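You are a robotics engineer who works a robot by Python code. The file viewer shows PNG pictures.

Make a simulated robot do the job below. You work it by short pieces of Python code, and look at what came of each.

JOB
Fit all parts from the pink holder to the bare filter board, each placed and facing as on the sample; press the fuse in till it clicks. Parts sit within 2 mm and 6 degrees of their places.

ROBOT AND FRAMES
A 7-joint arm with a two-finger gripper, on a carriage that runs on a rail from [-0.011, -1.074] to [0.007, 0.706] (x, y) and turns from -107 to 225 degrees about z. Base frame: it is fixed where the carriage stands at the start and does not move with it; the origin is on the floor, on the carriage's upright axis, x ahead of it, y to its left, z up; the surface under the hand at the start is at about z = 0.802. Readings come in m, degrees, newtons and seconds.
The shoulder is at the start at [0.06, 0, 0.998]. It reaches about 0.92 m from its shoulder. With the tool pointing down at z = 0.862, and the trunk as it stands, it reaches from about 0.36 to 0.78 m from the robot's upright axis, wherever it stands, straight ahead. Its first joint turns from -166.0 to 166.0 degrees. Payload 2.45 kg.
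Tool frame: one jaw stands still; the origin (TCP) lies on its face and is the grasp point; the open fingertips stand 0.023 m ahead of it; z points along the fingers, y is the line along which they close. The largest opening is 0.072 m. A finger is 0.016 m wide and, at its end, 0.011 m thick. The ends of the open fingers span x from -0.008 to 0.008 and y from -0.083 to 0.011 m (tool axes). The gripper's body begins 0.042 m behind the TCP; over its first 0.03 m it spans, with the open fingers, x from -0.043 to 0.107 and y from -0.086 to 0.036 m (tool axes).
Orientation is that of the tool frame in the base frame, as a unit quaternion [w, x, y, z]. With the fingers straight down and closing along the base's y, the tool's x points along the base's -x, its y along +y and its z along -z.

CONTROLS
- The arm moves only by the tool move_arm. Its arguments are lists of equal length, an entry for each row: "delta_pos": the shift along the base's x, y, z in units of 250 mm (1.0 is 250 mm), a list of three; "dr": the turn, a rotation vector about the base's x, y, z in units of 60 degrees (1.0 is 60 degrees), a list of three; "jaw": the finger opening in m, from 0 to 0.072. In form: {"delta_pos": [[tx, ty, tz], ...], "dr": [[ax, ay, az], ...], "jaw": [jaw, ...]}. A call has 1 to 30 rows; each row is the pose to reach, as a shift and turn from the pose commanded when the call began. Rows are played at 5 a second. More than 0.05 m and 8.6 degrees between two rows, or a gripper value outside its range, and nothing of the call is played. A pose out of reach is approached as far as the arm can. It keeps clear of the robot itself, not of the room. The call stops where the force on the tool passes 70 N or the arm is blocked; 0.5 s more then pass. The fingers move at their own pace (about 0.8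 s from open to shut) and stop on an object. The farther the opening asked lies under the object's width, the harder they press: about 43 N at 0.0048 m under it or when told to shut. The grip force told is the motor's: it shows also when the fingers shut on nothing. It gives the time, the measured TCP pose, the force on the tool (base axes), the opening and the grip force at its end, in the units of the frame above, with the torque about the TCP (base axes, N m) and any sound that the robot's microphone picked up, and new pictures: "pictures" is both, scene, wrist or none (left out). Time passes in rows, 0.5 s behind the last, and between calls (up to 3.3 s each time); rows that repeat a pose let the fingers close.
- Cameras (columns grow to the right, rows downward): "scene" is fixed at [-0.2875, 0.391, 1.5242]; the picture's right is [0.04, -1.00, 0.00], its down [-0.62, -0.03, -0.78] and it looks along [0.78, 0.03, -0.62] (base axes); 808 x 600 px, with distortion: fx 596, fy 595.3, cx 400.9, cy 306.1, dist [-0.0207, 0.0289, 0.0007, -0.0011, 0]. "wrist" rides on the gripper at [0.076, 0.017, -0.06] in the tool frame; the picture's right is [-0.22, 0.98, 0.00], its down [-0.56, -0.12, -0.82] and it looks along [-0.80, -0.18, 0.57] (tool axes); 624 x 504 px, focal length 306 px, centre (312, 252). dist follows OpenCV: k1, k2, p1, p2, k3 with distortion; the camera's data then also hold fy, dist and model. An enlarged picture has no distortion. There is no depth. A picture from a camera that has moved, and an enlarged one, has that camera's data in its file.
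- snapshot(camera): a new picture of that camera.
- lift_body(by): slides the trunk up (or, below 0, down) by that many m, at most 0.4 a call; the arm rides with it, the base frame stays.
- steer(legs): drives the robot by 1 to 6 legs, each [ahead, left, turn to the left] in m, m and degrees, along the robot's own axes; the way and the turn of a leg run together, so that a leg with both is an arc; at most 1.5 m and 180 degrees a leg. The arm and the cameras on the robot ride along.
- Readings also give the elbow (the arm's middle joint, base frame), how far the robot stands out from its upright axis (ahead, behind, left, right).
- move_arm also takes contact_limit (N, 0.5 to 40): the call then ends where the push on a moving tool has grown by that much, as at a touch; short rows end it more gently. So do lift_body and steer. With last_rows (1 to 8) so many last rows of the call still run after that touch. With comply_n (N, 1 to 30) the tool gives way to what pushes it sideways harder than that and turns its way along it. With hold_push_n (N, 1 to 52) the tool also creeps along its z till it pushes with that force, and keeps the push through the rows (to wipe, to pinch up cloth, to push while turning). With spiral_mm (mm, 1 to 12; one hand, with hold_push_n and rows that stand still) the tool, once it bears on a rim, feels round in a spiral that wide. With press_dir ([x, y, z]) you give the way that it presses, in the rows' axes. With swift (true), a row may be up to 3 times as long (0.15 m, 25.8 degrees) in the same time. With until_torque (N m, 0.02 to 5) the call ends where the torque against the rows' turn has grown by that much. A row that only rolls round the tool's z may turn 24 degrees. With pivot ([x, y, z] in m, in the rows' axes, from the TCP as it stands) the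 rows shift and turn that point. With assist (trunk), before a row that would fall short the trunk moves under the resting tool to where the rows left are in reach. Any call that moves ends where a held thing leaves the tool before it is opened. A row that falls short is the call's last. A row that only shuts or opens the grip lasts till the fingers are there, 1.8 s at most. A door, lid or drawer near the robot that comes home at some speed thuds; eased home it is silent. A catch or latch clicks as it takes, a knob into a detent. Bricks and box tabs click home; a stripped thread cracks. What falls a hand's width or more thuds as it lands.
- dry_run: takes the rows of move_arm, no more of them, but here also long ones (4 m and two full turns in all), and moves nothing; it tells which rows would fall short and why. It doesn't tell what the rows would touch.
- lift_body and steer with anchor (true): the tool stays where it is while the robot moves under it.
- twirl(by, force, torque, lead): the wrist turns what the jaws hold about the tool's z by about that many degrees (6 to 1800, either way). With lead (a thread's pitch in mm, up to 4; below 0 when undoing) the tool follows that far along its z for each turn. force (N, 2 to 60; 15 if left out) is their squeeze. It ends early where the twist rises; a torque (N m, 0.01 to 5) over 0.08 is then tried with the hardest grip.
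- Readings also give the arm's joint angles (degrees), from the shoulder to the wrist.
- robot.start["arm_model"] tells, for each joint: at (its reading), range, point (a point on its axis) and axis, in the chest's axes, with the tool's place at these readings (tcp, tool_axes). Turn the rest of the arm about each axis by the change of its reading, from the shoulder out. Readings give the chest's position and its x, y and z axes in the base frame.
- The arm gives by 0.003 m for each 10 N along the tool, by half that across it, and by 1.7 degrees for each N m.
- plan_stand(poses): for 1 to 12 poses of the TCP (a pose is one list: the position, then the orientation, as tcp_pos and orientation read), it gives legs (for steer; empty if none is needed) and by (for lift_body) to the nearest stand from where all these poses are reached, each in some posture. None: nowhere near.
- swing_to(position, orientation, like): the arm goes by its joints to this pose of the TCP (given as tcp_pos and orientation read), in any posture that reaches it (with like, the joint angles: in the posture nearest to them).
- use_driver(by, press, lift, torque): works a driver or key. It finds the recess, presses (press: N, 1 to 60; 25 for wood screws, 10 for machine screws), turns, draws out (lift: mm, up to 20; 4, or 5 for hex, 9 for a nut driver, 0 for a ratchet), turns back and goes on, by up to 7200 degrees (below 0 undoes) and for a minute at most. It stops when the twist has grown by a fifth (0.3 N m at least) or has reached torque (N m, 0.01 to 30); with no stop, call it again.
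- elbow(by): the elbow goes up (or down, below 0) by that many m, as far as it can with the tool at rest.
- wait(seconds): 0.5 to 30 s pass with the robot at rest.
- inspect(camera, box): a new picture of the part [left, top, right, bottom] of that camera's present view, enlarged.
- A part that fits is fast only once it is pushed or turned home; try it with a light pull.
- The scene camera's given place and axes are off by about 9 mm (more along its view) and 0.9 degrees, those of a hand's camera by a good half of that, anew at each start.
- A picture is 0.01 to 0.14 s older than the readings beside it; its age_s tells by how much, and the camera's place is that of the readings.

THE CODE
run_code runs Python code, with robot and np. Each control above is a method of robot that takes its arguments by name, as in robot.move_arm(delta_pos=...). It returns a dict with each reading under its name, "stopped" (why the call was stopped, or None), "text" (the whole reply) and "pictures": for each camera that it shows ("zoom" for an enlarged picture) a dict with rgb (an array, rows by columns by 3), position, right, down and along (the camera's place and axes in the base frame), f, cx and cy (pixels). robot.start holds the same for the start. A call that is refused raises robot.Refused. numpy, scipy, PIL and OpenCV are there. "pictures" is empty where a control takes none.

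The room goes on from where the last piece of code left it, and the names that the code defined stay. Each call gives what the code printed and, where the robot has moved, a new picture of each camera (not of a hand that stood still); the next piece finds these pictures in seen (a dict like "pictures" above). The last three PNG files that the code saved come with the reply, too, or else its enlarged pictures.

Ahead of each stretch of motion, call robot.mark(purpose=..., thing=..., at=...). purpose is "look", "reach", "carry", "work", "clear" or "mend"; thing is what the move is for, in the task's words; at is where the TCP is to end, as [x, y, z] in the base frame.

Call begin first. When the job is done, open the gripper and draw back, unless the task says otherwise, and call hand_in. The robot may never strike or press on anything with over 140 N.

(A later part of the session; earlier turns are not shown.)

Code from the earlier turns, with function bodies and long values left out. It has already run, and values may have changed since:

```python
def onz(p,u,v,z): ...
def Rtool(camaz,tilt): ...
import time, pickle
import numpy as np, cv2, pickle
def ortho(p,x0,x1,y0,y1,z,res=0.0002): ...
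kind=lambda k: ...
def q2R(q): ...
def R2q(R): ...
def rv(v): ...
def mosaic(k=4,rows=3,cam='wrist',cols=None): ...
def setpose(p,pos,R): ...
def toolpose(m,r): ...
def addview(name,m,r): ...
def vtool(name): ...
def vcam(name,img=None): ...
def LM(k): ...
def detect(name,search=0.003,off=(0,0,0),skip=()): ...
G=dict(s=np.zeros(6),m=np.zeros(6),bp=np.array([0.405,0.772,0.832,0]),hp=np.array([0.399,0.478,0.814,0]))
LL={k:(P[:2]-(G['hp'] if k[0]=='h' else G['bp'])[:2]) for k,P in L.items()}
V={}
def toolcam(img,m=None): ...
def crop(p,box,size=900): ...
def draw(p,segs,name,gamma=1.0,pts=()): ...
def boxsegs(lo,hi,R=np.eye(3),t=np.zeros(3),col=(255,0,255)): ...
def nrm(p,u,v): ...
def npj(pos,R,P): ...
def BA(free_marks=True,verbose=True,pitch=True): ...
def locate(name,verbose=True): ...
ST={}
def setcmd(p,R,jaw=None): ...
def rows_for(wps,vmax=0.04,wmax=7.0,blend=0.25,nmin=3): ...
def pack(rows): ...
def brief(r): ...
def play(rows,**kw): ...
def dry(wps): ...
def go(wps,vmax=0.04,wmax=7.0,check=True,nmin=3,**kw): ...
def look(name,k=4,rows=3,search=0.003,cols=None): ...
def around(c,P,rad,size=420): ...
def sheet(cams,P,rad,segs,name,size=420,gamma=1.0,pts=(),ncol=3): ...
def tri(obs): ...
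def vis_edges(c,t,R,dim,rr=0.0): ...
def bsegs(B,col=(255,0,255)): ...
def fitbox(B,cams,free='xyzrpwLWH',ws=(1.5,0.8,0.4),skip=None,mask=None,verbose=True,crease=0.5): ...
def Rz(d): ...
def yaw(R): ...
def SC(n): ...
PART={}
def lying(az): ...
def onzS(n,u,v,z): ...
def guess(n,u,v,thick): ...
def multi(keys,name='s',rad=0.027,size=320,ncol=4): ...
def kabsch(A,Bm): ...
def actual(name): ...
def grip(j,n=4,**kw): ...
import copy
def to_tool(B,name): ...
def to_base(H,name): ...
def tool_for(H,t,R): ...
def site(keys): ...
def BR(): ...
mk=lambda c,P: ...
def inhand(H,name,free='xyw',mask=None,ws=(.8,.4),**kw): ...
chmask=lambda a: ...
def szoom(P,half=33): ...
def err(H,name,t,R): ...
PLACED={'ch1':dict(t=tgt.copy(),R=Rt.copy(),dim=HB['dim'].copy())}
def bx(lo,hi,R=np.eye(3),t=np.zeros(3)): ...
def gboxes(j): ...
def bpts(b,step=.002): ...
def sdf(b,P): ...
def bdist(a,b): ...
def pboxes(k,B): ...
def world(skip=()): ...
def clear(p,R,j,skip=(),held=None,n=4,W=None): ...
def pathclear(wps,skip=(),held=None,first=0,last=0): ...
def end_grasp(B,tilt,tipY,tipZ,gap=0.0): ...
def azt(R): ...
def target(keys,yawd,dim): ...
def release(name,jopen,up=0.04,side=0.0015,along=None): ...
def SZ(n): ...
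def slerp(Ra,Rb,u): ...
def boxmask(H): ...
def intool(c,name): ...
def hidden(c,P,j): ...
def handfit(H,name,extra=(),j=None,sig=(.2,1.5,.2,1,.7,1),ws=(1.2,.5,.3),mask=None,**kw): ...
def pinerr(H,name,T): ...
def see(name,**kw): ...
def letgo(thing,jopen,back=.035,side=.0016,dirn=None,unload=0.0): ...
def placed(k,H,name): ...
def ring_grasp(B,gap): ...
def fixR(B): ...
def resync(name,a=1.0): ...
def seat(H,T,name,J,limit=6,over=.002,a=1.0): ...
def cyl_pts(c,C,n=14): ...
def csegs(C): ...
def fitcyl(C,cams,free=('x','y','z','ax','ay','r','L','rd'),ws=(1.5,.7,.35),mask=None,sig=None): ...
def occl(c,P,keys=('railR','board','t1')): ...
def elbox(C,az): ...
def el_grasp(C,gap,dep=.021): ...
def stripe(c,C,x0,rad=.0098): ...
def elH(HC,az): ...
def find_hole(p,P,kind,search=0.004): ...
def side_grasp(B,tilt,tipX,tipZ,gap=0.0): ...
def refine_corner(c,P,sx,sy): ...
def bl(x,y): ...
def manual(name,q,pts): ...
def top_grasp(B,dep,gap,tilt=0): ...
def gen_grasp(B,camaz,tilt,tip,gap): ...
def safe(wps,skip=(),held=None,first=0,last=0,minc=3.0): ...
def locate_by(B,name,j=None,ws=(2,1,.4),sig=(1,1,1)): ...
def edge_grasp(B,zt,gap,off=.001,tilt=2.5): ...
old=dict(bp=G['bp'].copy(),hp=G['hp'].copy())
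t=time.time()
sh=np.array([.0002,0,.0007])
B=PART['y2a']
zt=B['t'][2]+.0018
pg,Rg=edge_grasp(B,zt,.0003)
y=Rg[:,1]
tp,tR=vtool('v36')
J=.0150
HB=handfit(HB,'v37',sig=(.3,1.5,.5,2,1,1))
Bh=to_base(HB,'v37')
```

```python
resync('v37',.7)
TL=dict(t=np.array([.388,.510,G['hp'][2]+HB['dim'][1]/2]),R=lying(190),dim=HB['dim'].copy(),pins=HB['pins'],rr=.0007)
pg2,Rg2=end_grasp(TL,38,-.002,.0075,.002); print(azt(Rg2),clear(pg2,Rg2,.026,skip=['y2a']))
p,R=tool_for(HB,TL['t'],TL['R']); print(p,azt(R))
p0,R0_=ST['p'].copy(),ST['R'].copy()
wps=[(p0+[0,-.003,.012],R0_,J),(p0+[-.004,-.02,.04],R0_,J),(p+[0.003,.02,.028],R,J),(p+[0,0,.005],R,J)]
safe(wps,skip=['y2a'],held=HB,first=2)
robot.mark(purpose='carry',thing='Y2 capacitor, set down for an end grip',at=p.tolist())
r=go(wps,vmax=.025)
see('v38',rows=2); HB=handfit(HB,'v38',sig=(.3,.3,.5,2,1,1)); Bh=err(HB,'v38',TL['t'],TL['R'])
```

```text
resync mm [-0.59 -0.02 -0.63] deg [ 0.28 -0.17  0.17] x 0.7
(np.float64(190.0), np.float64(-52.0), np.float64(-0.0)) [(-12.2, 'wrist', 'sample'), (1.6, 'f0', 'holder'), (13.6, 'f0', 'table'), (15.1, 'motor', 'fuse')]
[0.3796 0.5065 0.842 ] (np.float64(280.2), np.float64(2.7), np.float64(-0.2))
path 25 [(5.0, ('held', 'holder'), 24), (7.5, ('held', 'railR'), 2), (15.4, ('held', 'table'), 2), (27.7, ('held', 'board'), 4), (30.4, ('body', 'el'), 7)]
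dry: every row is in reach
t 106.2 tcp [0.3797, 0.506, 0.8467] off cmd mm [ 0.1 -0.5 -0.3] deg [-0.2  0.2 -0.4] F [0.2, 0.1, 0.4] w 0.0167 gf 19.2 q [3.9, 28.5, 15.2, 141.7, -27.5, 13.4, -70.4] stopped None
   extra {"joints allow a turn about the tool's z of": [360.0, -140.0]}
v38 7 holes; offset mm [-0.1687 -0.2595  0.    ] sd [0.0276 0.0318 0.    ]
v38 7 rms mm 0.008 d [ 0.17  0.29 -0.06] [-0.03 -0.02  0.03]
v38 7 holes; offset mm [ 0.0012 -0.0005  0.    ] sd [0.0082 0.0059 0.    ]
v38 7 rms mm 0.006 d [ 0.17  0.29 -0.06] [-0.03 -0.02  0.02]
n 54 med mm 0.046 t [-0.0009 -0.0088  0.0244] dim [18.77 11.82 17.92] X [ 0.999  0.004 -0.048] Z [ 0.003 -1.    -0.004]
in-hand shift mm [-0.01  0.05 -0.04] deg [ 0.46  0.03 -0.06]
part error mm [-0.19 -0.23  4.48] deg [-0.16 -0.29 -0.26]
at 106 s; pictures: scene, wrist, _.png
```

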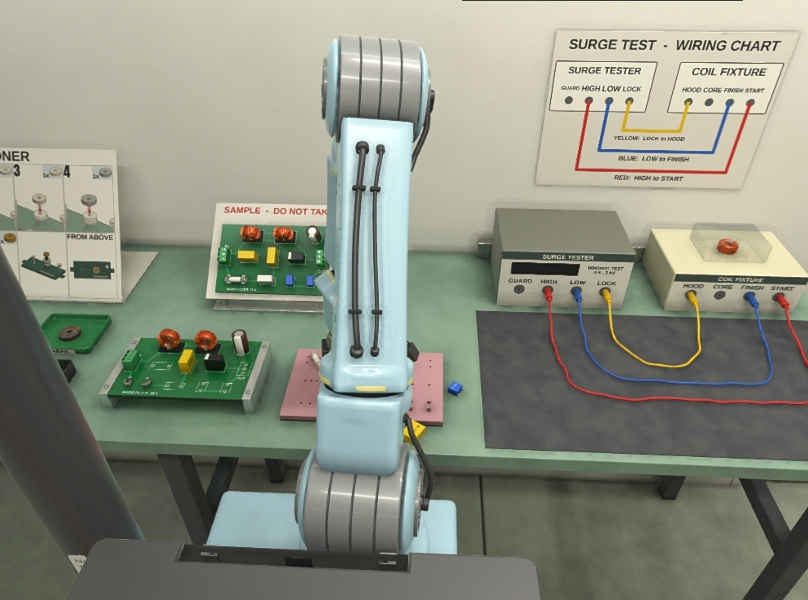

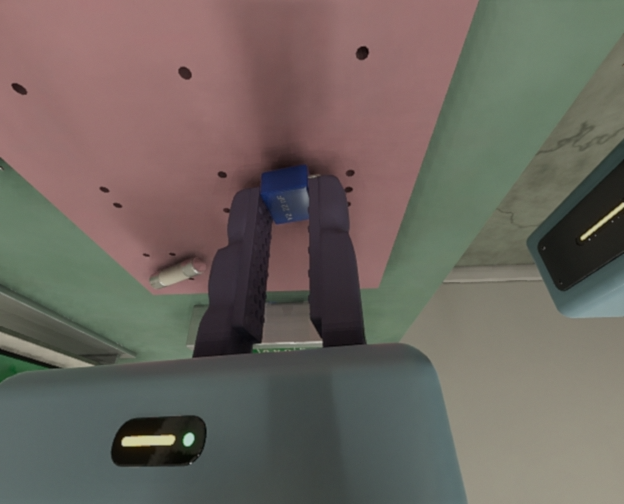

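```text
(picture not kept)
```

```python
c1=vcam('v1'); ss=SZ('sample'); s0=vcam('S',robot.start['pictures']['scene'])
SCn=[]
for a,b in [((111,39),(1179,562)),((747,52),(825,596)),((718,540),(802,351)),((58,519),(1196,288))]:
    P,e=tri([(ss,*a),(c1,b[0]*2,b[1]*2)]); print('card',P,round(e*1e3,1)); SCn.append(P)
for a,b in [((496,208),(498,627)),((500,246),(420,536)),((497,304),(444,424))]:
    P,e=tri([(s0,*a),(c1,b[0]*2,b[1]*2)]); print('tester',P,round(e*1e3,1))
print('table back',onz(c1,1520,1010,.7997),onz(c1,1200,1040,.7997),'wall',onz(s0,420,251,.7997))
print('stand foot',onz(c1,809*2,327*2,.803),onz(c1,1161*2,267*2,.803))
```

```text
card [0.7699 0.818  0.9569] 0.3
card [0.7961 0.5629 0.9419] 0.0
card [0.6145 0.56   0.8274] 0.5
card [0.617  0.8196 0.8289] 0.4
tester [0.8218 0.2458 0.9271] 0.5
tester [0.6438 0.2551 0.9364] 7.2
tester [0.6542 0.2466 0.8009] 1.2
table back [0.8524 0.5237 0.7997] [0.8404 0.346  0.7997] wall [0.8497 0.404  0.7997]
stand foot [0.614  0.5699 0.803 ] [0.6165 0.8105 0.803 ]
at 106 s; pictures: none, as the robot has not moved
```

```python
_world=globals().get('_world',world)
def world(skip=()):
    o=_world(skip); a=np.radians(36); Rs=np.array([[np.cos(a),0,-np.sin(a)],[0,1,0],[np.sin(a),0,np.cos(a)]]); t=np.array([.613,0,.828])
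    o['sample']=bx([0,.557,-.03],[.225,.823,.003],Rs,t); o['sampleparts']=bx([.01,.575,0],[.17,.805,.048],Rs,t)
    o['tester']=bx([.643,-.03,.79],[.83,.253,.933]); o['wall']=bx([.848,-1,.7],[1,1.5,2]); return o
resync('v38',.7)
p,R=tool_for(HB,TL['t'],TL['R'])
r=play([(p+[0,0,z],R,J) for z in (.003,.0015,.0003,-.0005,-.001)],contact_limit=2.5)
PART['y2a']=dict(TL); B=PART['y2a']
r=letgo('Y2 capacitor',.0235,back=.022,dirn=[0,0,1],side=.002)
GY=(38,-.002,.0075)
pg,Rg=end_grasp(B,*GY,.003); print(clear(pg,Rg,.026,skip=['y2a']))
pre=pg-Rg[:,2]*.02+[0,0,.012]
wps=[(np.array([.405,.52,.875]),slerp(ST['R'],Rg,.55),.025),(pre,Rg,.026)]
safe(wps)
robot.mark(purpose='reach',thing='Y2 capacitor',at=pg.tolist())
r=go(wps,vmax=.025)
see('v39')
fitbox(B,[vcam('v39')],'xyw',ws=(1.5,.7,.3))
sheet([vcam('v39')],B['t'],0.03,bsegs(B),'s',gamma=.7,size=500);
```

```text
resync mm [-0.08 -0.1  -0.52] deg [-0.21  0.17 -0.3 ] x 0.7
t 107.6 tcp [0.3808, 0.5078, 0.8424] off cmd mm [0. 0. 0.] deg [0. 0. 0.] F [1.0, 0.6, 1.4] w 0.0167 gf 19.4 q [3.0, 29.3, 14.4, 141.7, -27.9, 12.5, -70.0] stopped stopped in row 5: the force on the tool changed by as much as was asked; the commanded pose now lies on the row's line, as far along as the tool got
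   extra {"joints allow a turn about the tool's z of": [360.0, -140.0], 'stopped in row 5': "the force on the tool changed by as much as was asked; the commanded pose now lies on the row's line, as far along as the tool got"}
t 109.5 tcp [0.3782, 0.5064, 0.865] off cmd mm [-0.6 -1.   0.6] deg [ 0.   0.4 -0.2] F [0.1, -0.1, -1.0] w 0.0225 gf 0.1 q [7.8, 25.8, 19.8, 141.3, -26.7, 18.3, -73.8] stopped None
   extra {"joints allow a turn about the tool's z of": [360.0, -140.0]}
[(1.6, 'f0', 'holder'), (13.6, 'f0', 'table'), (14.3, 'motor', 'fuse'), (15.9, 'motor', 'holder')]
path 54 [(17.7, ('f0', 'y2a'), 0), (25.9, ('f0', 'holder'), 53), (25.9, ('m0', 'holder'), 51), (30.1, ('body', 'fuse'), 42), (30.1, ('body', 'holder'), 38)]
dry: every row is in reach
t 113.5 tcp [0.417, 0.5267, 0.8595] off cmd mm [-0.8 -1.1  1.4] deg [-0.1 -0.1 -0.5] F [-0.2, -0.4, 0.2] w 0.0258 gf 0.0 q [-15.0, 47.6, -4.5, 106.1, -24.4, 93.8, -30.1] stopped None
   extra {"joints allow a turn about the tool's z of": [320.0, -180.0]}
v39 18 holes; offset mm [-0.3205 -0.3381  0.    ] sd [0.1135 0.0935 0.    ]
v39 18 rms mm 0.013 d [ 0.31  0.29 -0.12] [ 0.   -0.02 -0.1 ]
v39 18 holes; offset mm [ 0.0002 -0.0006  0.    ] sd [0.015  0.0134 0.    ]
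v39 18 rms mm 0.014 d [ 0.3   0.3  -0.13] [ 0.   -0.02 -0.1 ]
n 79 med mm 0.069 t [0.3886 0.5111 0.8176] dim [18.77 11.82 17.92] X [ 0.19  -0.982  0.   ] Z [0.982 0.19  0.   ]
at 114 s; pictures: scene, wrist, _.png, s.png
```

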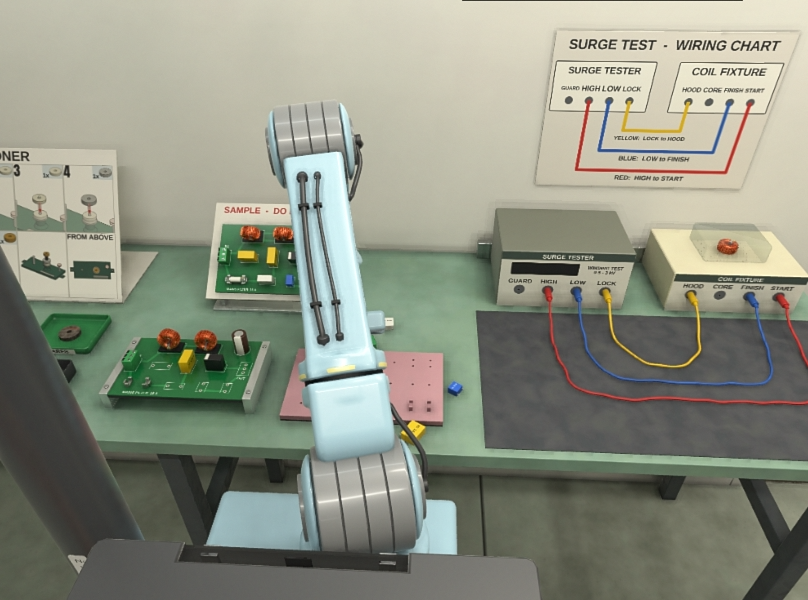

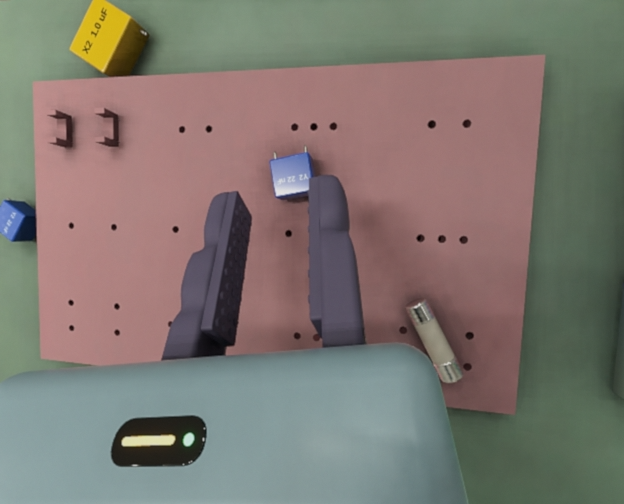

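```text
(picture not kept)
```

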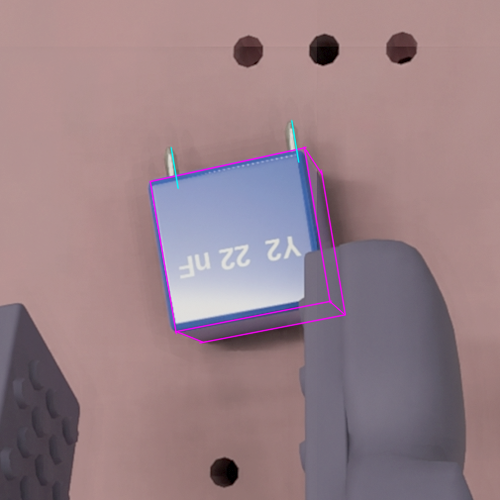

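```python
resync('v39',.6)
GY=(38,-.0024,.0075)
def approach(B,GA,j0,name,J,gf=end_grasp,back=.008,lim=4,gap=.0003):
    pg,Rg=gf(B,*GA,gap); y=Rg[:,1]; z=Rg[:,2]
    r=go([(pg+y*.0022-z*back+[0,0,.003],Rg,j0),(pg+y*.0018-z*.001+[0,0,.0005],Rg,j0),(pg,Rg,j0-.003)],vmax=0.008,contact_limit=lim)
    if r['stopped']: return None
    r=grip(J,2); see(name,rows=3)
    return to_tool(B,name)
J=.0148
HB=approach(B,GY,.026,'v40',J)
HB['t'][1]=-HB['dim'][0]/2+.0003
HB=handfit(HB,'v40',sig=(.2,.7,.2,1,.5,1),ws=(.8,.4,.3),crease=0)
Bh=to_base(HB,'v40'); sheet([vcam('v40')],Bh['t'],0.02,bsegs(Bh),'s',size=600,gamma=.8); print(HB['t'])
```

```text
resync mm [-0.63 -1.18  0.77] deg [-0.02 -0.12 -0.57] x 0.6
dry: every row is in reach
t 115.5 tcp [0.4033, 0.5242, 0.8339] off cmd mm [ 0.2  0.4 -0.3] deg [ 0.  -0.2 -0.3] F [0.4, -0.5, 0.3] w 0.0231 gf 0.1 q [-15.3, 49.7, -4.5, 108.8, -22.4, 87.7, -28.4] stopped None
   extra {"joints allow a turn about the tool's z of": [320.0, -180.0]}
t 116.7 tcp [0.4033, 0.5241, 0.8339] off cmd mm [ 0.2  0.3 -0.3] deg [ 0.  -0.2 -0.3] F [-0.6, 0.1, -0.3] w 0.0182 gf 25.7 q [-15.3, 49.7, -4.5, 108.8, -22.4, 87.7, -28.4] stopped None
   extra {'mean force': [-0.05, -0.25, -0.01], "joints allow a turn about the tool's z of": [320.0, -180.0]}
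v40 15 holes; offset mm [0.3965 0.1373 0.    ] sd [0.1038 0.2905 0.    ]
v40 15 rms mm 0.011 d [-0.42 -0.34 -0.47] [0.07 0.01 0.  ]
v40 15 holes; offset mm [-0.0001 -0.0005  0.    ] sd [0.0082 0.0097 0.    ]
v40 15 rms mm 0.009 d [-0.42 -0.34 -0.46] [0.06 0.01 0.  ]
n 28 med mm 0.026 t [-0.0018 -0.0091  0.0226] dim [18.77 11.82 17.92] X [-0.001 -1.    -0.002] Z [-0.617  0.002 -0.787]
in-hand shift mm [ 0.05 -0.04  0.04] deg [-0.09 -0.01  0.08]
[-0.0018 -0.0091  0.0226]
at 117 s; pictures: scene, wrist, _.png, s.png
```

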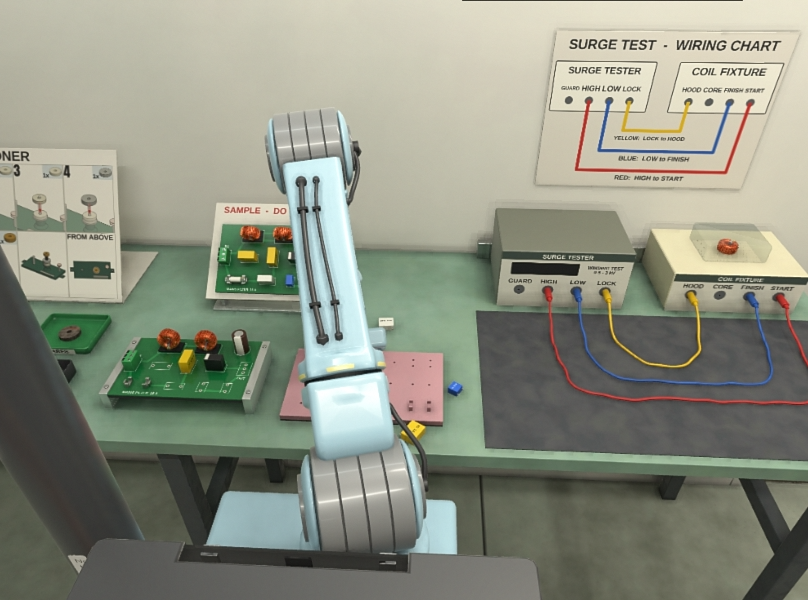

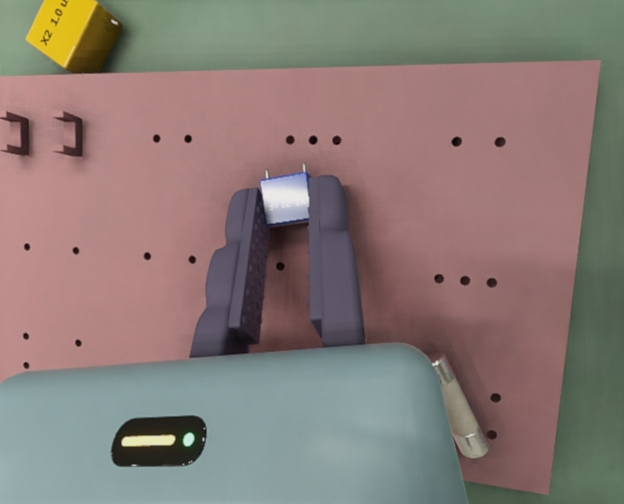

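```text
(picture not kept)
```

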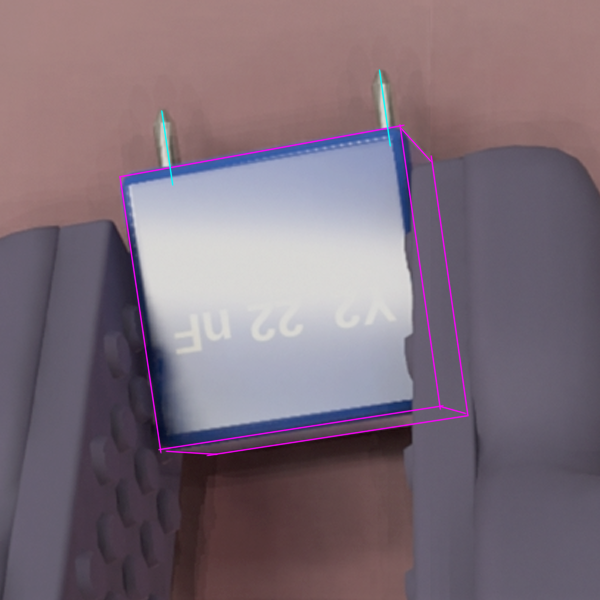

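```python
resync('v40',.7)
T=target(['y1a','y1b'],0,HB['dim'])
p,R=tool_for(HB,T['t']+[0,0,.013],T['R']); print(p,azt(R),clear(*tool_for(HB,T['t'],T['R']),.024,skip=['y2a']))
p0,R0_=ST['p'].copy(),ST['R'].copy()
wps=[(p0+[0,0,.025],slerp(R0_,R,.03),J),([0.385,0.62,0.905],Rtool(222,-8),J),(p+[0,-.025,.025],slerp(Rtool(222,-8),R,.88),J),(p,R,J)]
safe(wps,skip=['y2a'],held=HB,first=3)
robot.mark(purpose='carry',thing='Y2 capacitor',at=(p-[0,0,.013]).tolist())
r=go(wps)
see('v41'); Bh=pinerr(HB,'v41',T); print(V['v41']['obs'].keys())
sc=szoom(Bh['t'],40); holes=[LM(k) for k in LL if k[0]!='h']
sheet([vcam('v41'),sc],Bh['t']-[0,0,.01],0.028,bsegs(Bh),'s',size=600,gamma=0.6,pts=holes);
```

```text
resync mm [ 0.05 -0.41 -1.12] deg [ 0.08 -0.12 -0.25] x 0.7
[0.3628 0.7341 0.8724] (np.float64(269.4), np.float64(38.1), np.float64(0.1)) [(2.5, 'm0', 'board'), (8.7, 'body', 'el'), (9.8, 'm1', 'rec'), (25.6, 'm0', 'x2a')]
path 64 [(13.0, ('held', 'board'), 63), (19.5, ('m1', 'rec'), 63), (20.6, ('body', 'el'), 63), (21.4, ('m0', 'rec'), 61), (22.2, ('held', 'holder'), 3)]
dry: every row is in reach
t 121.2 tcp [0.3619, 0.7341, 0.8735] off cmd mm [-0.9 -0.   1.1] deg [ 0.1  0.  -0.1] F [0.3, 0.1, 0.6] w 0.0182 gf 25.4 q [10.5, 43.6, 51.9, 137.9, -2.7, -8.9, -56.0] stopped None
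   extra {"joints allow a turn about the tool's z of": [300.0, -200.0]}
v41 7 holes; offset mm [-0.9335  0.1849  0.    ] sd [0.1032 0.0658 0.    ]
v41 7 rms mm 0.031 d [ 1.02 -0.08 -0.06] [ 0.06  0.01 -0.04]
v41 7 holes; offset mm [-0.0031 -0.004   0.    ] sd [0.0455 0.018  0.    ]
v41 7 rms mm 0.034 d [ 1.03 -0.05 -0.06] [ 0.06  0.   -0.04]
pin tips - holes mm [-0.84 -0.15  8.51] [-0.84 -0.16  8.52] | deg [ 0.12 -0.02 -0.02]
dict_keys(['o2', 'o3', 'rb', 'y1a', 'y1b', 'y2a', 'y2b'])
at 121 s; pictures: scene, wrist, _.png, s.png
```

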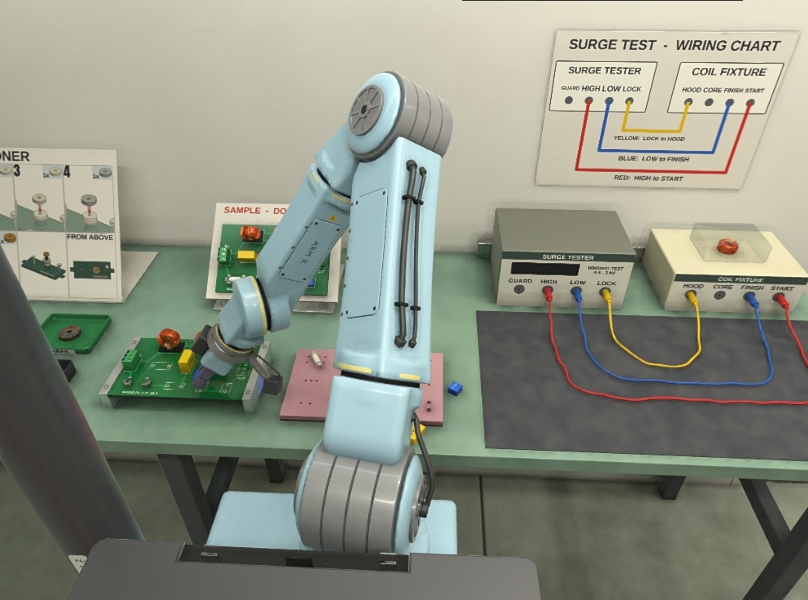

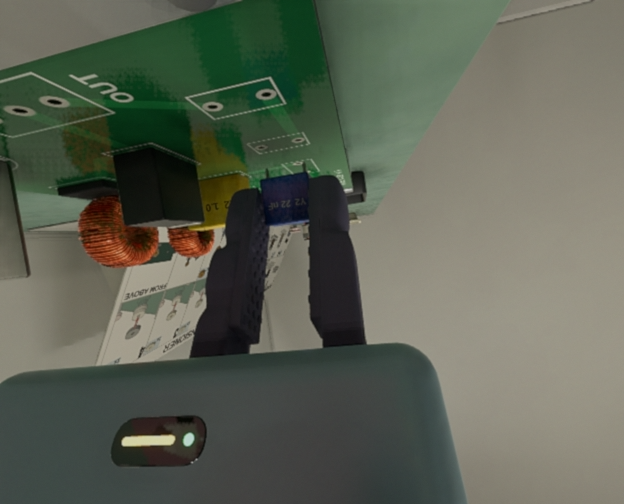

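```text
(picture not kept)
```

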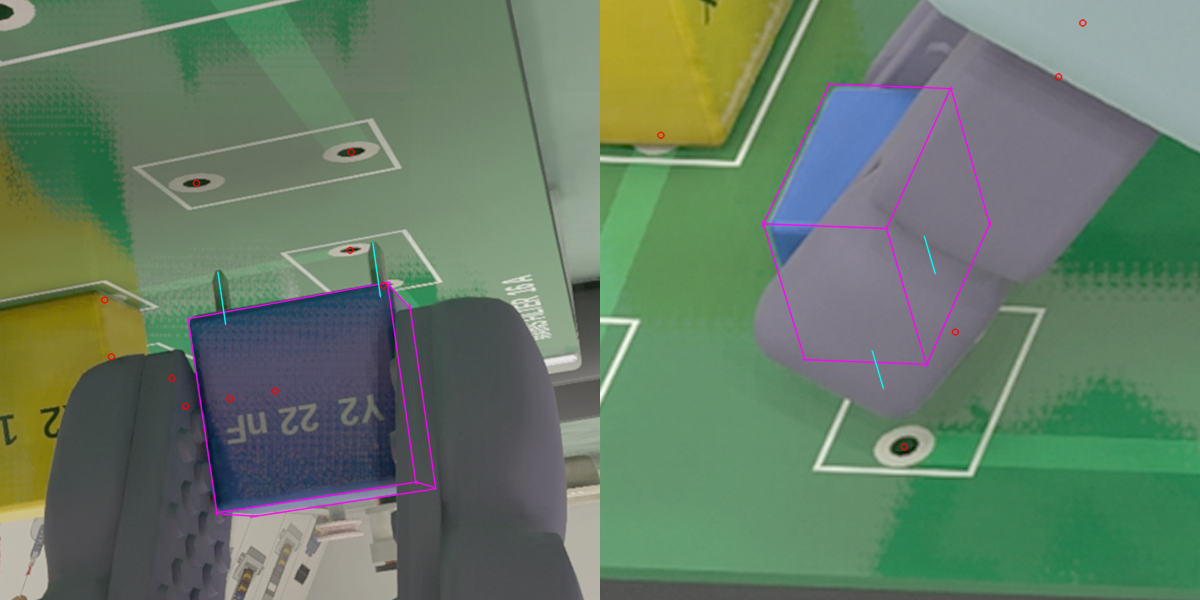

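```python
HB=handfit(HB,'v41',[sc],sig=(.3,.2,.3,.5,.5,.5),ws=(.6,.3),crease=0); Bh=pinerr(HB,'v41',T)
resync('v41',.6)
p,R=tool_for(HB,T['t']+[0,0,.0075],T['R'])
r=go([(p,R,J)],vmax=.008)
see('v42',rows=2); Bh=pinerr(HB,'v42',T); print(V['v42']['obs'].keys())
sc=szoom(Bh['t'],40)
sheet([vcam('v42'),sc],Bh['t']-[0,0,.01],0.022,bsegs(Bh),'s',size=520,gamma=0.6,pts=holes);
```

```text
n 43 med mm 0.086 t [-0.0017 -0.0091  0.0226] dim [18.77 11.82 17.92] X [-0.    -1.    -0.002] Z [-0.617  0.002 -0.787]
in-hand shift mm [ 0.18 -0.   -0.03] deg [-0.03 -0.03  0.02]
pin tips - holes mm [-0.85 -0.31  8.43] [-0.85 -0.31  8.43] | deg [ 0.14  0.01 -0.02]
resync mm [-0.86 -0.22  0.48] deg [ 0.12 -0.02 -0.02] x 0.6
dry: every row is in reach
t 122.0 tcp [0.3619, 0.7346, 0.8674] off cmd mm [-0.9  0.3  0.4] deg [ 0.1  0.  -0.2] F [-0.1, 0.3, 0.2] w 0.0182 gf 25.8 q [9.9, 44.3, 51.1, 137.9, -2.7, -9.7, -56.0] stopped None
   extra {"joints allow a turn about the tool's z of": [300.0, -200.0]}
v42 6 holes; offset mm [0.4993 1.6655 0.    ] sd [0.2622 0.3136 0.    ]
v42 6 rms mm 0.013 d [ 0.03 -0.56 -0.43] [ 0.01 -0.01  0.01]
v42 6 holes; offset mm [ 0.0002 -0.0022  0.    ] sd [0.0066 0.0196 0.    ]
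v42 6 rms mm 0.011 d [ 0.03 -0.56 -0.43] [ 0.01 -0.01  0.01]
pin tips - holes mm [-0.62 -0.35  2.53] [-0.62 -0.38  2.52] | deg [ 0.05  0.04 -0.13]
dict_keys(['o2', 'o3', 'y1a', 'y1b', 'y2a', 'y2b'])
at 122 s; pictures: scene, wrist, _.png, s.png
```

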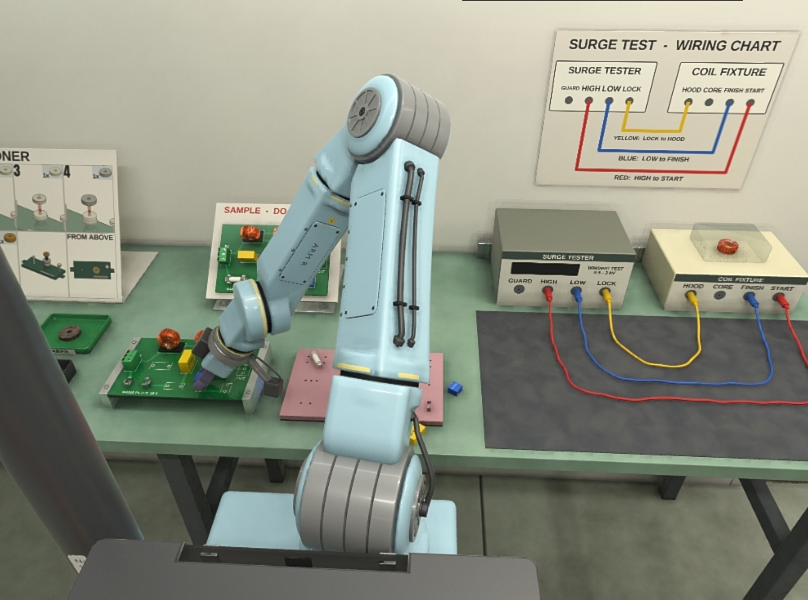

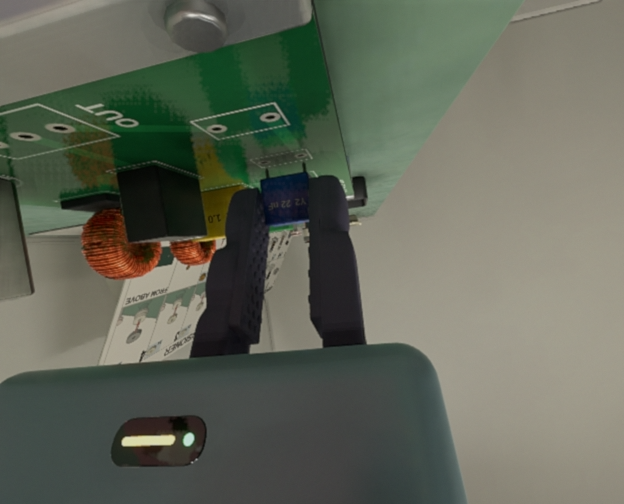

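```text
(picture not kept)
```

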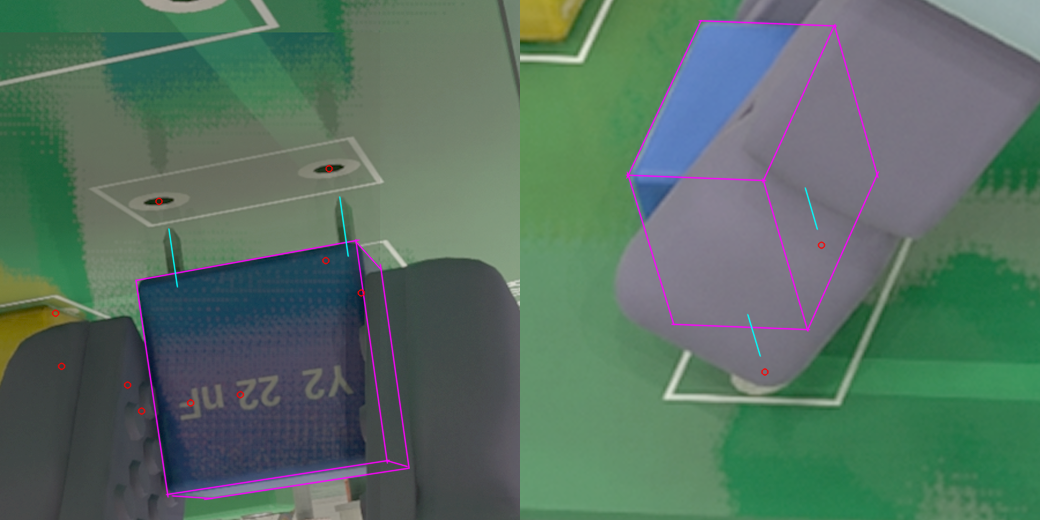

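```python
THING='Y2 capacitor'
r=seat(HB,T,'v42',J,limit=5,a=.85)
see('v43',rows=2); Bh=pinerr(HB,'v43',T)
sc=szoom(Bh['t'],40)
sheet([vcam('v43'),sc],Bh['t']-[0,0,.006],0.022,bsegs(Bh),'s',size=520,gamma=0.6,pts=holes);
```

```text
resync mm [-0.64 -0.37  0.02] deg [ 0.05  0.04 -0.13] x 0.85
t 124.6 tcp [0.3633, 0.7349, 0.8594] off cmd mm [0. 0. 0.] deg [0. 0. 0.] F [0.1, -0.3, 0.3] w 0.0182 gf 26.4 q [9.3, 45.5, 50.1, 137.5, -3.3, -10.2, -56.4] stopped stopped in row 10: the force on the tool changed by as much as was asked; the commanded pose now lies on the row's line, as far along as the tool got
   extra {"joints allow a turn about the tool's z of": [300.0, -200.0], 'stopped in row 10': "the force on the tool changed by as much as was asked; the commanded pose now lies on the row's line, as far along as the tool got"}
v43 4 holes; offset mm [-0.2928 -0.395   0.    ] sd [0.0911 0.1326 0.    ]
v43 4 rms mm 0.033 d [0.11 0.04 0.17] [ 0.01  0.02 -0.12]
v43 4 holes; offset mm [ 0.0043 -0.0046  0.    ] sd [0.0241 0.0372 0.    ]
v43 4 rms mm 0.031 d [0.1  0.03 0.18] [ 0.01  0.03 -0.12]
pin tips - holes mm [ 0.74  0.22 -4.94] [ 0.74  0.3  -4.94] | deg [ 0.02 -0.01  0.28]
at 125 s; pictures: scene, wrist, _.png, s.png
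```

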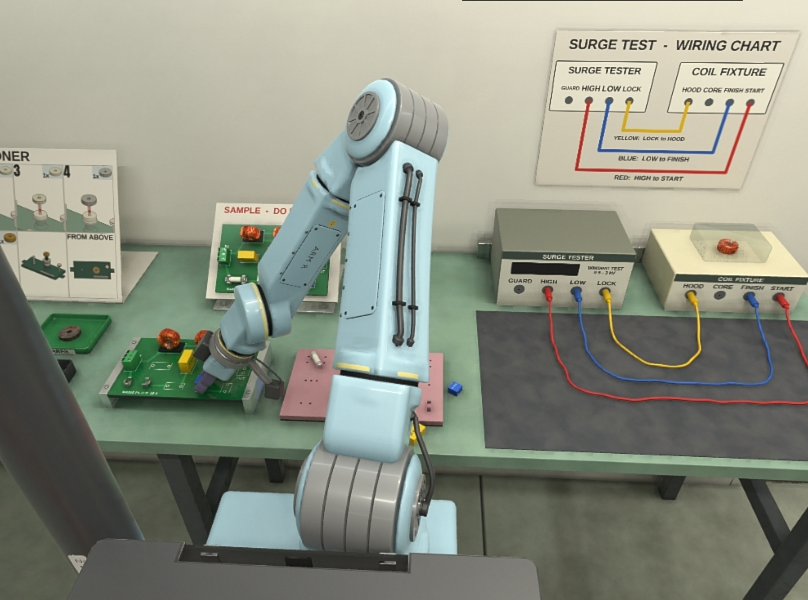

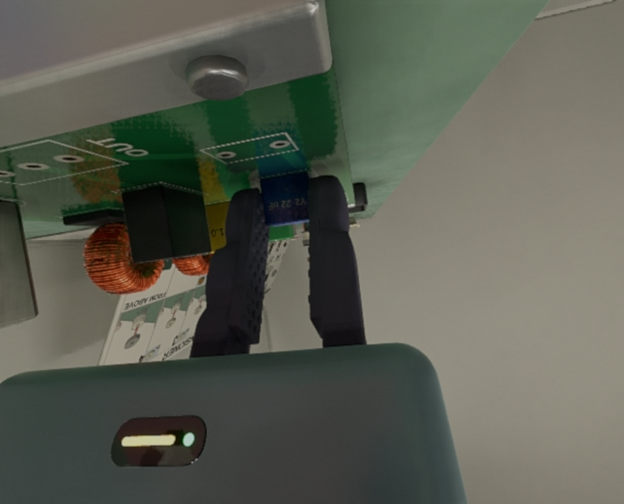

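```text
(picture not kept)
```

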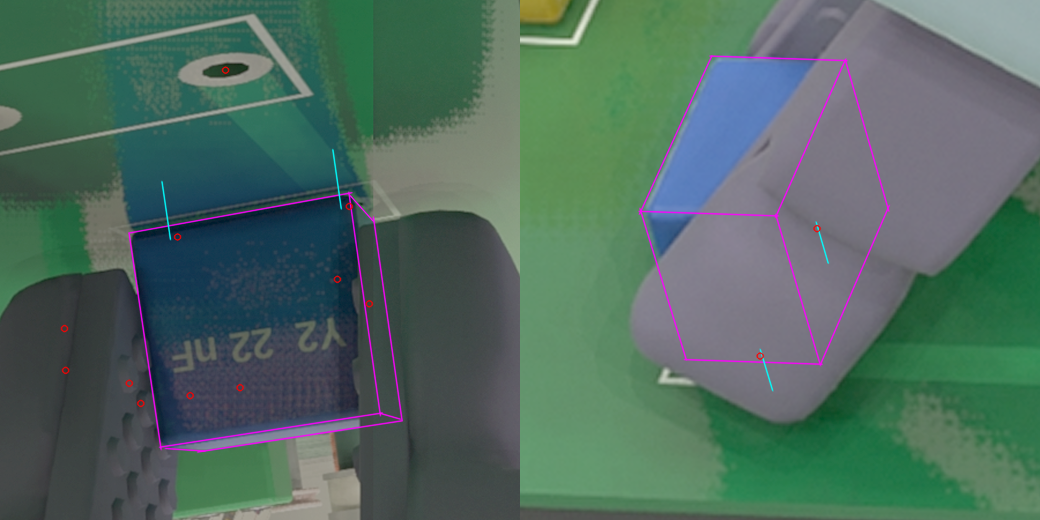

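```python
placed('y2a',HB,'v43')
B=PART['y2b']; B['dim']=np.array([.0188,.0119,.0179]); B['pins']=[(-.0075,0),(.0075,0)]
fitbox(B,[SZ('c'),vcam('v1'),vcam('v13')],'xyzw',ws=(.6,.3))
HR=rv([0,0,G['hp'][3]]); HO=dict(t=G['hp'][:3]+HR@np.array([0,.002,-.004]),R=HR,dim=np.array([.16,.26,.008]),rr=0)
sheet([vcam('v13'),vcam('v39'),SZ('c')],B['t']+[0,.01,0],0.03,lambda c:bsegs(B)(c)+bsegs(HO,(255,255,0))(c),'s',size=440,gamma=.7)
for tl in (38,42,45,48):
    for tY,tZ in ((-.0024,.0075),(-.0034,.0075),(-.0024,.0065),(-.0034,.0068)):
        p,R=end_grasp(B,tl,tY,tZ,.0012); T=target(['y2a','y2b'],0,B['dim']); p2,R2=end_grasp(T,tl,tY,tZ,.0012)
        print(tl,tY,tZ,clear(p,R,.024,skip=['y2b'],n=2),'| put',clear(p2,R2,.024,skip=['y2b'],n=3))
```

```text
n 272 med mm 0.066 t [0.4119 0.3364 0.8058] dim [18.8 11.9 17.9] X [ 0.835 -0.551  0.   ] Z [0.551 0.835 0.   ]
38 -0.0024 0.0075 [(-2.1, 'f0', 'holder'), (2.2, 'f0', 'table')] | put [(2.6, 'f0', 'board'), (18.5, 'm0', 'rec'), (19.0, 'f1', 'railR')]
38 -0.0034 0.0075 [(-1.7, 'f0', 'holder'), (3.2, 'f0', 'table')] | put [(2.6, 'f0', 'board'), (18.3, 'f1', 'railR'), (19.2, 'm0', 'rec')]
38 -0.0024 0.0065 [(-1.7, 'f0', 'holder'), (2.2, 'f0', 'table')] | put [(1.6, 'f0', 'board'), (18.2, 'f1', 'railR'), (18.5, 'm0', 'rec')]
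38 -0.0034 0.0068 [(-1.5, 'f0', 'holder'), (3.2, 'f0', 'table')] | put [(1.9, 'f0', 'board'), (17.8, 'f1', 'railR'), (19.2, 'm0', 'rec')]
42 -0.0024 0.0075 [(-1.7, 'f0', 'holder'), (2.5, 'f0', 'table')] | put [(2.1, 'f0', 'board'), (17.6, 'f1', 'railR'), (18.7, 'm0', 'rec')]
42 -0.0034 0.0075 [(-1.2, 'f0', 'holder'), (3.5, 'f0', 'table')] | put [(2.1, 'f0', 'board'), (17.0, 'f1', 'railR'), (19.4, 'm0', 'rec')]
42 -0.0024 0.0065 [(-1.2, 'f0', 'holder'), (2.5, 'f0', 'table')] | put [(1.1, 'f0', 'board'), (16.9, 'f1', 'railR'), (18.7, 'm0', 'rec')]
42 -0.0034 0.0068 [(-0.7, 'f0', 'holder'), (3.5, 'f0', 'table')] | put [(1.4, 'f0', 'board'), (16.4, 'f1', 'railR'), (19.4, 'm0', 'rec')]
45 -0.0024 0.0075 [(-1.3, 'f0', 'holder'), (2.8, 'f0', 'table')] | put [(1.8, 'f0', 'board'), (13.8, 'cam', 'holder'), (16.7, 'f1', 'railR')]
45 -0.0034 0.0075 [(-0.7, 'f0', 'holder'), (3.8, 'f0', 'table')] | put [(1.8, 'f0', 'board'), (13.8, 'cam', 'holder'), (16.0, 'f1', 'railR')]
45 -0.0024 0.0065 [(-0.7, 'f0', 'holder'), (2.8, 'f0', 'table')] | put [(0.8, 'f0', 'board'), (12.8, 'cam', 'holder'), (16.0, 'f1', 'railR')]
45 -0.0034 0.0068 [(-0.1, 'f0', 'holder'), (3.8, 'f0', 'table')] | put [(1.1, 'f0', 'board'), (13.1, 'cam', 'holder'), (15.5, 'f1', 'railR')]
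48 -0.0024 0.0075 [(-0.7, 'f0', 'holder'), (3.1, 'f0', 'table')] | put [(1.6, 'f0', 'board'), (6.6, 'cam', 'holder'), (15.7, 'f1', 'railR')]
48 -0.0034 0.0075 [(-0.4, 'f0', 'holder'), (4.1, 'f0', 'table')] | put [(1.6, 'f0', 'board'), (6.6, 'cam', 'holder'), (15.0, 'f1', 'railR')]
48 -0.0024 0.0065 [(-0.0, 'f0', 'holder'), (3.1, 'f0', 'table')] | put [(0.6, 'f0', 'board'), (5.6, 'cam', 'holder'), (15.0, 'f1', 'railR')]
48 -0.0034 0.0068 [(-0.0, 'f0', 'holder'), (4.1, 'f0', 'table')] | put [(0.9, 'f0', 'board'), (5.9, 'cam', 'holder'), (14.5, 'f1', 'railR')]
at 125 s; pictures: s.png
```

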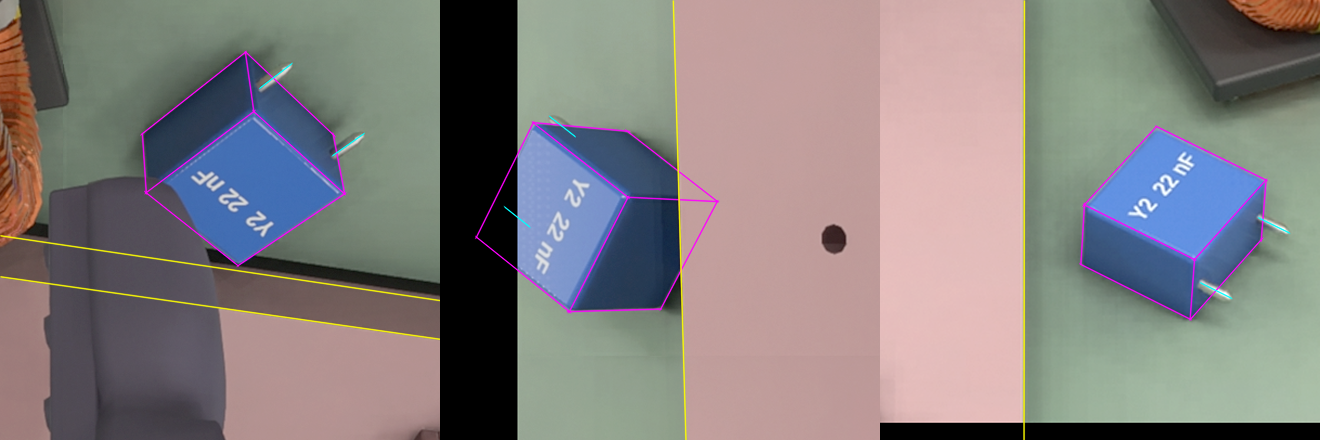

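```python
PUSH=.008
B2=copy.deepcopy(B); B2['t']=B['t']+B['R'][:,0]*PUSH
for tY,tZ in ((-.0065,.0055),(-.007,.005),(-.006,.005)):
    p,R=end_grasp(B,42,tY,tZ,.002); print('start',tY,tZ,clear(p,R,.030,skip=['y2b'],n=2))
p,R=end_grasp(B2,42,-.0026,.0075,.001); print('end',clear(p,R,.026,skip=['y2b'],n=3))
r=letgo('Y2 capacitor',.0235,back=.033,side=.0018,dirn=[0,-.3,1])
ps,Rg=end_grasp(B,42,-.0065,.005,.0025)
pre=ps+[0,0,.022]
wps=[(np.array([.40,.60,.925]),Rtool(255,5),.028),(pre+[.01,.035,.04],slerp(Rtool(255,5),Rg,.88),.029),(pre,Rg,.029)]
safe(wps)
robot.mark(purpose='reach',thing='second Y2 capacitor',at=ps.tolist())
r=go(wps)
see('v44')
N=copy.deepcopy(B); fitbox(N,[vcam('v44')],'xyw',ws=(1.2,.6,.3),crease=0); print((N['t']-B['t'])*1e3)
sheet([vcam('v44')],B['t'],0.03,bsegs(B),'s',gamma=.7,size=500);
```

```text
start -0.0065 0.0055 [(1.4, 'f0', 'holder'), (6.6, 'f0', 'table')]
start -0.007 0.005 [(1.9, 'f0', 'holder'), (7.1, 'f0', 'table')]
start -0.006 0.005 [(1.3, 'f0', 'holder'), (6.1, 'f0', 'table')]
end [(1.1, 'f0', 'holder'), (2.7, 'f0', 'table'), (10.2, 'motor', 'holder')]
t 126.4 tcp [0.3621, 0.7257, 0.8898] off cmd mm [ 0.6  0.3 -1.2] deg [ 0.1  0.1 -0.1] F [-0.5, 0.1, 0.8] w 0.0241 gf 0.0 q [14.3, 41.6, 55.2, 138.3, -4.4, -5.2, -56.0] stopped None
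   extra {"joints allow a turn about the tool's z of": [310.0, -200.0]}
path 54 [(15.8, ('m0', 'rec'), 1), (16.8, ('f0', 'y2b'), 53), (18.0, ('f0', 'holder'), 53), (20.9, ('f0', 'y2a'), 0), (28.3, ('m0', 'y2b'), 50)]
dry: every row is in reach
t 130.1 tcp [0.4095, 0.3547, 0.851] off cmd mm [0.3 0.8 1.3] deg [-0.  -0.1 -0.1] F [0.2, 0.4, -0.2] w 0.029 gf 0.0 q [-8.0, 41.9, -7.2, 123.3, -59.3, 63.7, -35.7] stopped None
   extra {"joints allow a turn about the tool's z of": [340.0, -140.0]}
v44 3 holes; offset mm [0.1505 0.2884 0.    ] sd [0.0368 0.0952 0.    ]
v44 3 rms mm 0.005 d [-0.16 -0.55  0.25] [ 0.04  0.03 -0.04]
v44 3 holes; offset mm [0.0005 0.0005 0.    ] sd [0.0029 0.0069 0.    ]
v44 3 rms mm 0.005 d [-0.16 -0.55  0.27] [ 0.04  0.03 -0.04]
n 45 med mm 0.055 t [0.4119 0.3364 0.8058] dim [18.8 11.9 17.9] X [ 0.834 -0.552  0.   ] Z [0.552 0.834 0.   ]
[-0.0064  0.0197  0.    ]
at 130 s; pictures: scene, wrist, _.png, s.png
```

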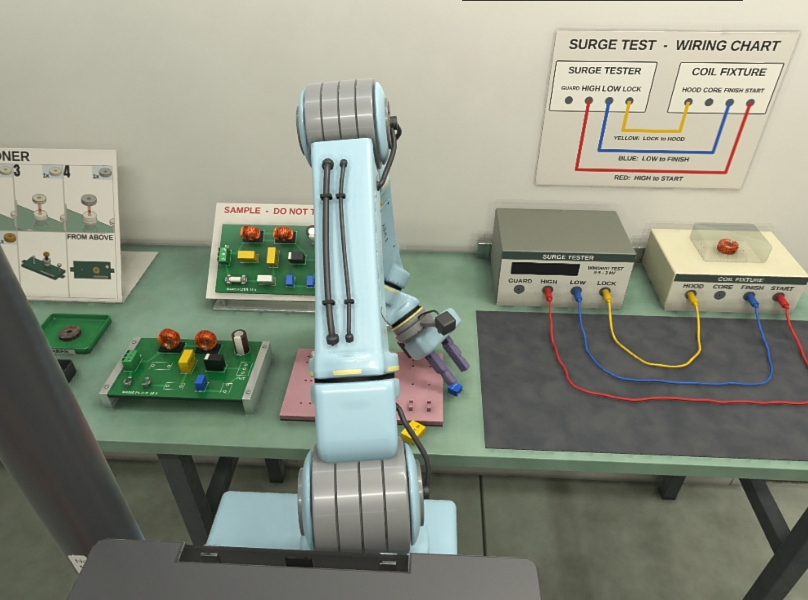

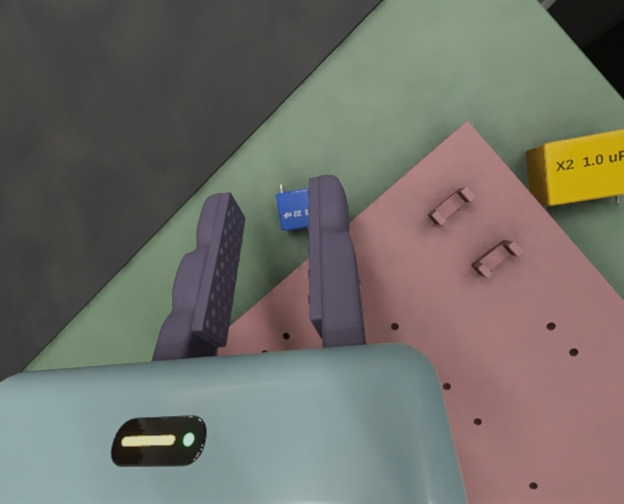

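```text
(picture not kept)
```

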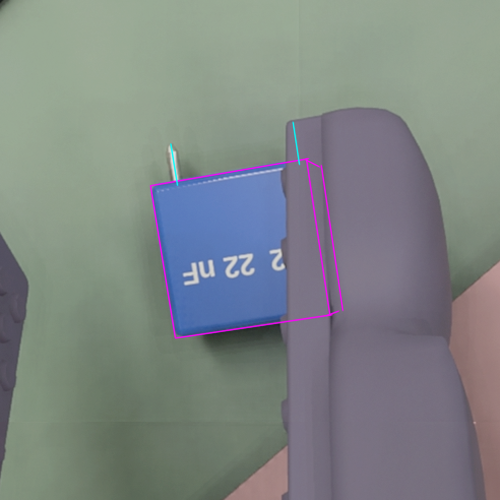

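```python
resync('v44',.6)
ps,Rg=end_grasp(B,42,-.0068,.005,.0018); y=Rg[:,1]
wps=[(ps+[0,0,.004],Rg,.029),(ps,Rg,.029),(ps-y*.0118,Rg,.029)]
rows=rows_for(wps[:2],.008)
rows+=[(ps-y*d,Rg,.029) for d in (.002,.005,.008,.0105,.0118)]
r=play(rows,contact_limit=4)
see('v45')
B2=copy.deepcopy(B); B2['t']=B['t']+B['R'][:,0]*.010; tp,tR=vtool('v45'); ct=intool(vcam('v45'),'v45')
sc=szoom(B2['t'],30)
fitbox(B2,[vcam('v45'),sc],'xyw',ws=(2,1,.4),crease=0,mask=lambda c,P: hidden(intool(c,'v45'),tR.T@(P-tp),.029))
sheet([vcam('v45'),sc],B2['t'],0.024,bsegs(B2),'s',gamma=.7,size=500);
```

```text
resync mm [ 0.23 -0.92  1.53] deg [ 0.04 -0.08 -0.09] x 0.6
t 132.5 tcp [0.4202, 0.3472, 0.8276] off cmd mm [ 0.6  0.2 -0.4] deg [-0.  -0.1 -0.1] F [-0.4, -0.3, -0.1] w 0.029 gf 0.0 q [-7.3, 45.7, -7.4, 121.0, -59.5, 61.8, -34.3] stopped None
   extra {"joints allow a turn about the tool's z of": [330.0, -140.0]}
v45 2 holes; offset mm [-0.1492 -0.1113  0.    ] sd [0.0055 0.0023 0.    ]
v45 2 rms mm 0.002 d [ 0.16  0.12 -0.01] [-0.   -0.    0.01]
v45 2 holes; offset mm [ 0.0013 -0.0008  0.    ] sd [0.0009 0.     0.    ]
v45 2 rms mm 0.001 d [ 0.15  0.11 -0.  ] [-0.   -0.    0.01]
n 78 med mm 0.074 t [0.4204 0.3309 0.8058] dim [18.8 11.9 17.9] X [ 0.834 -0.552  0.   ] Z [0.552 0.834 0.   ]
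at 133 s; pictures: scene, wrist, _.png, s.png
```

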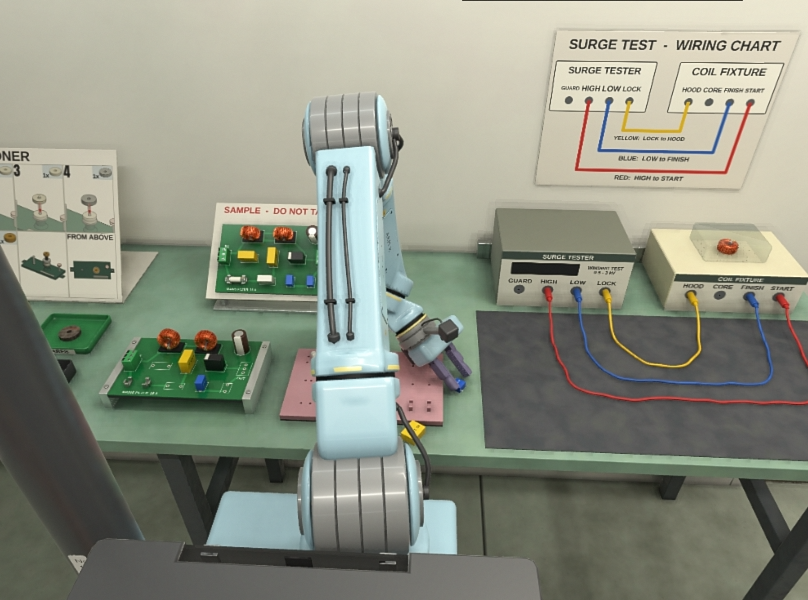

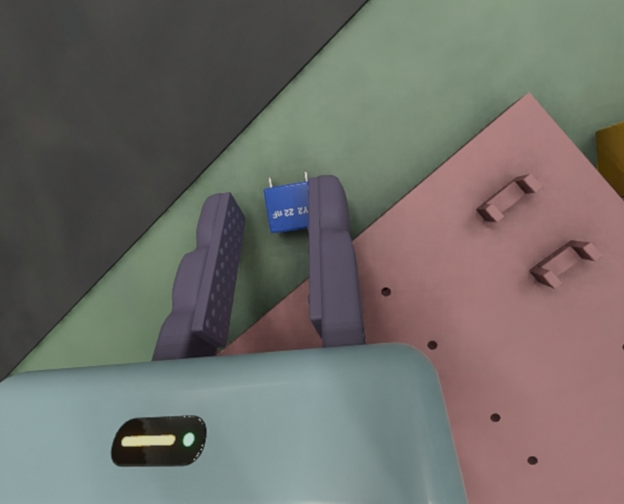

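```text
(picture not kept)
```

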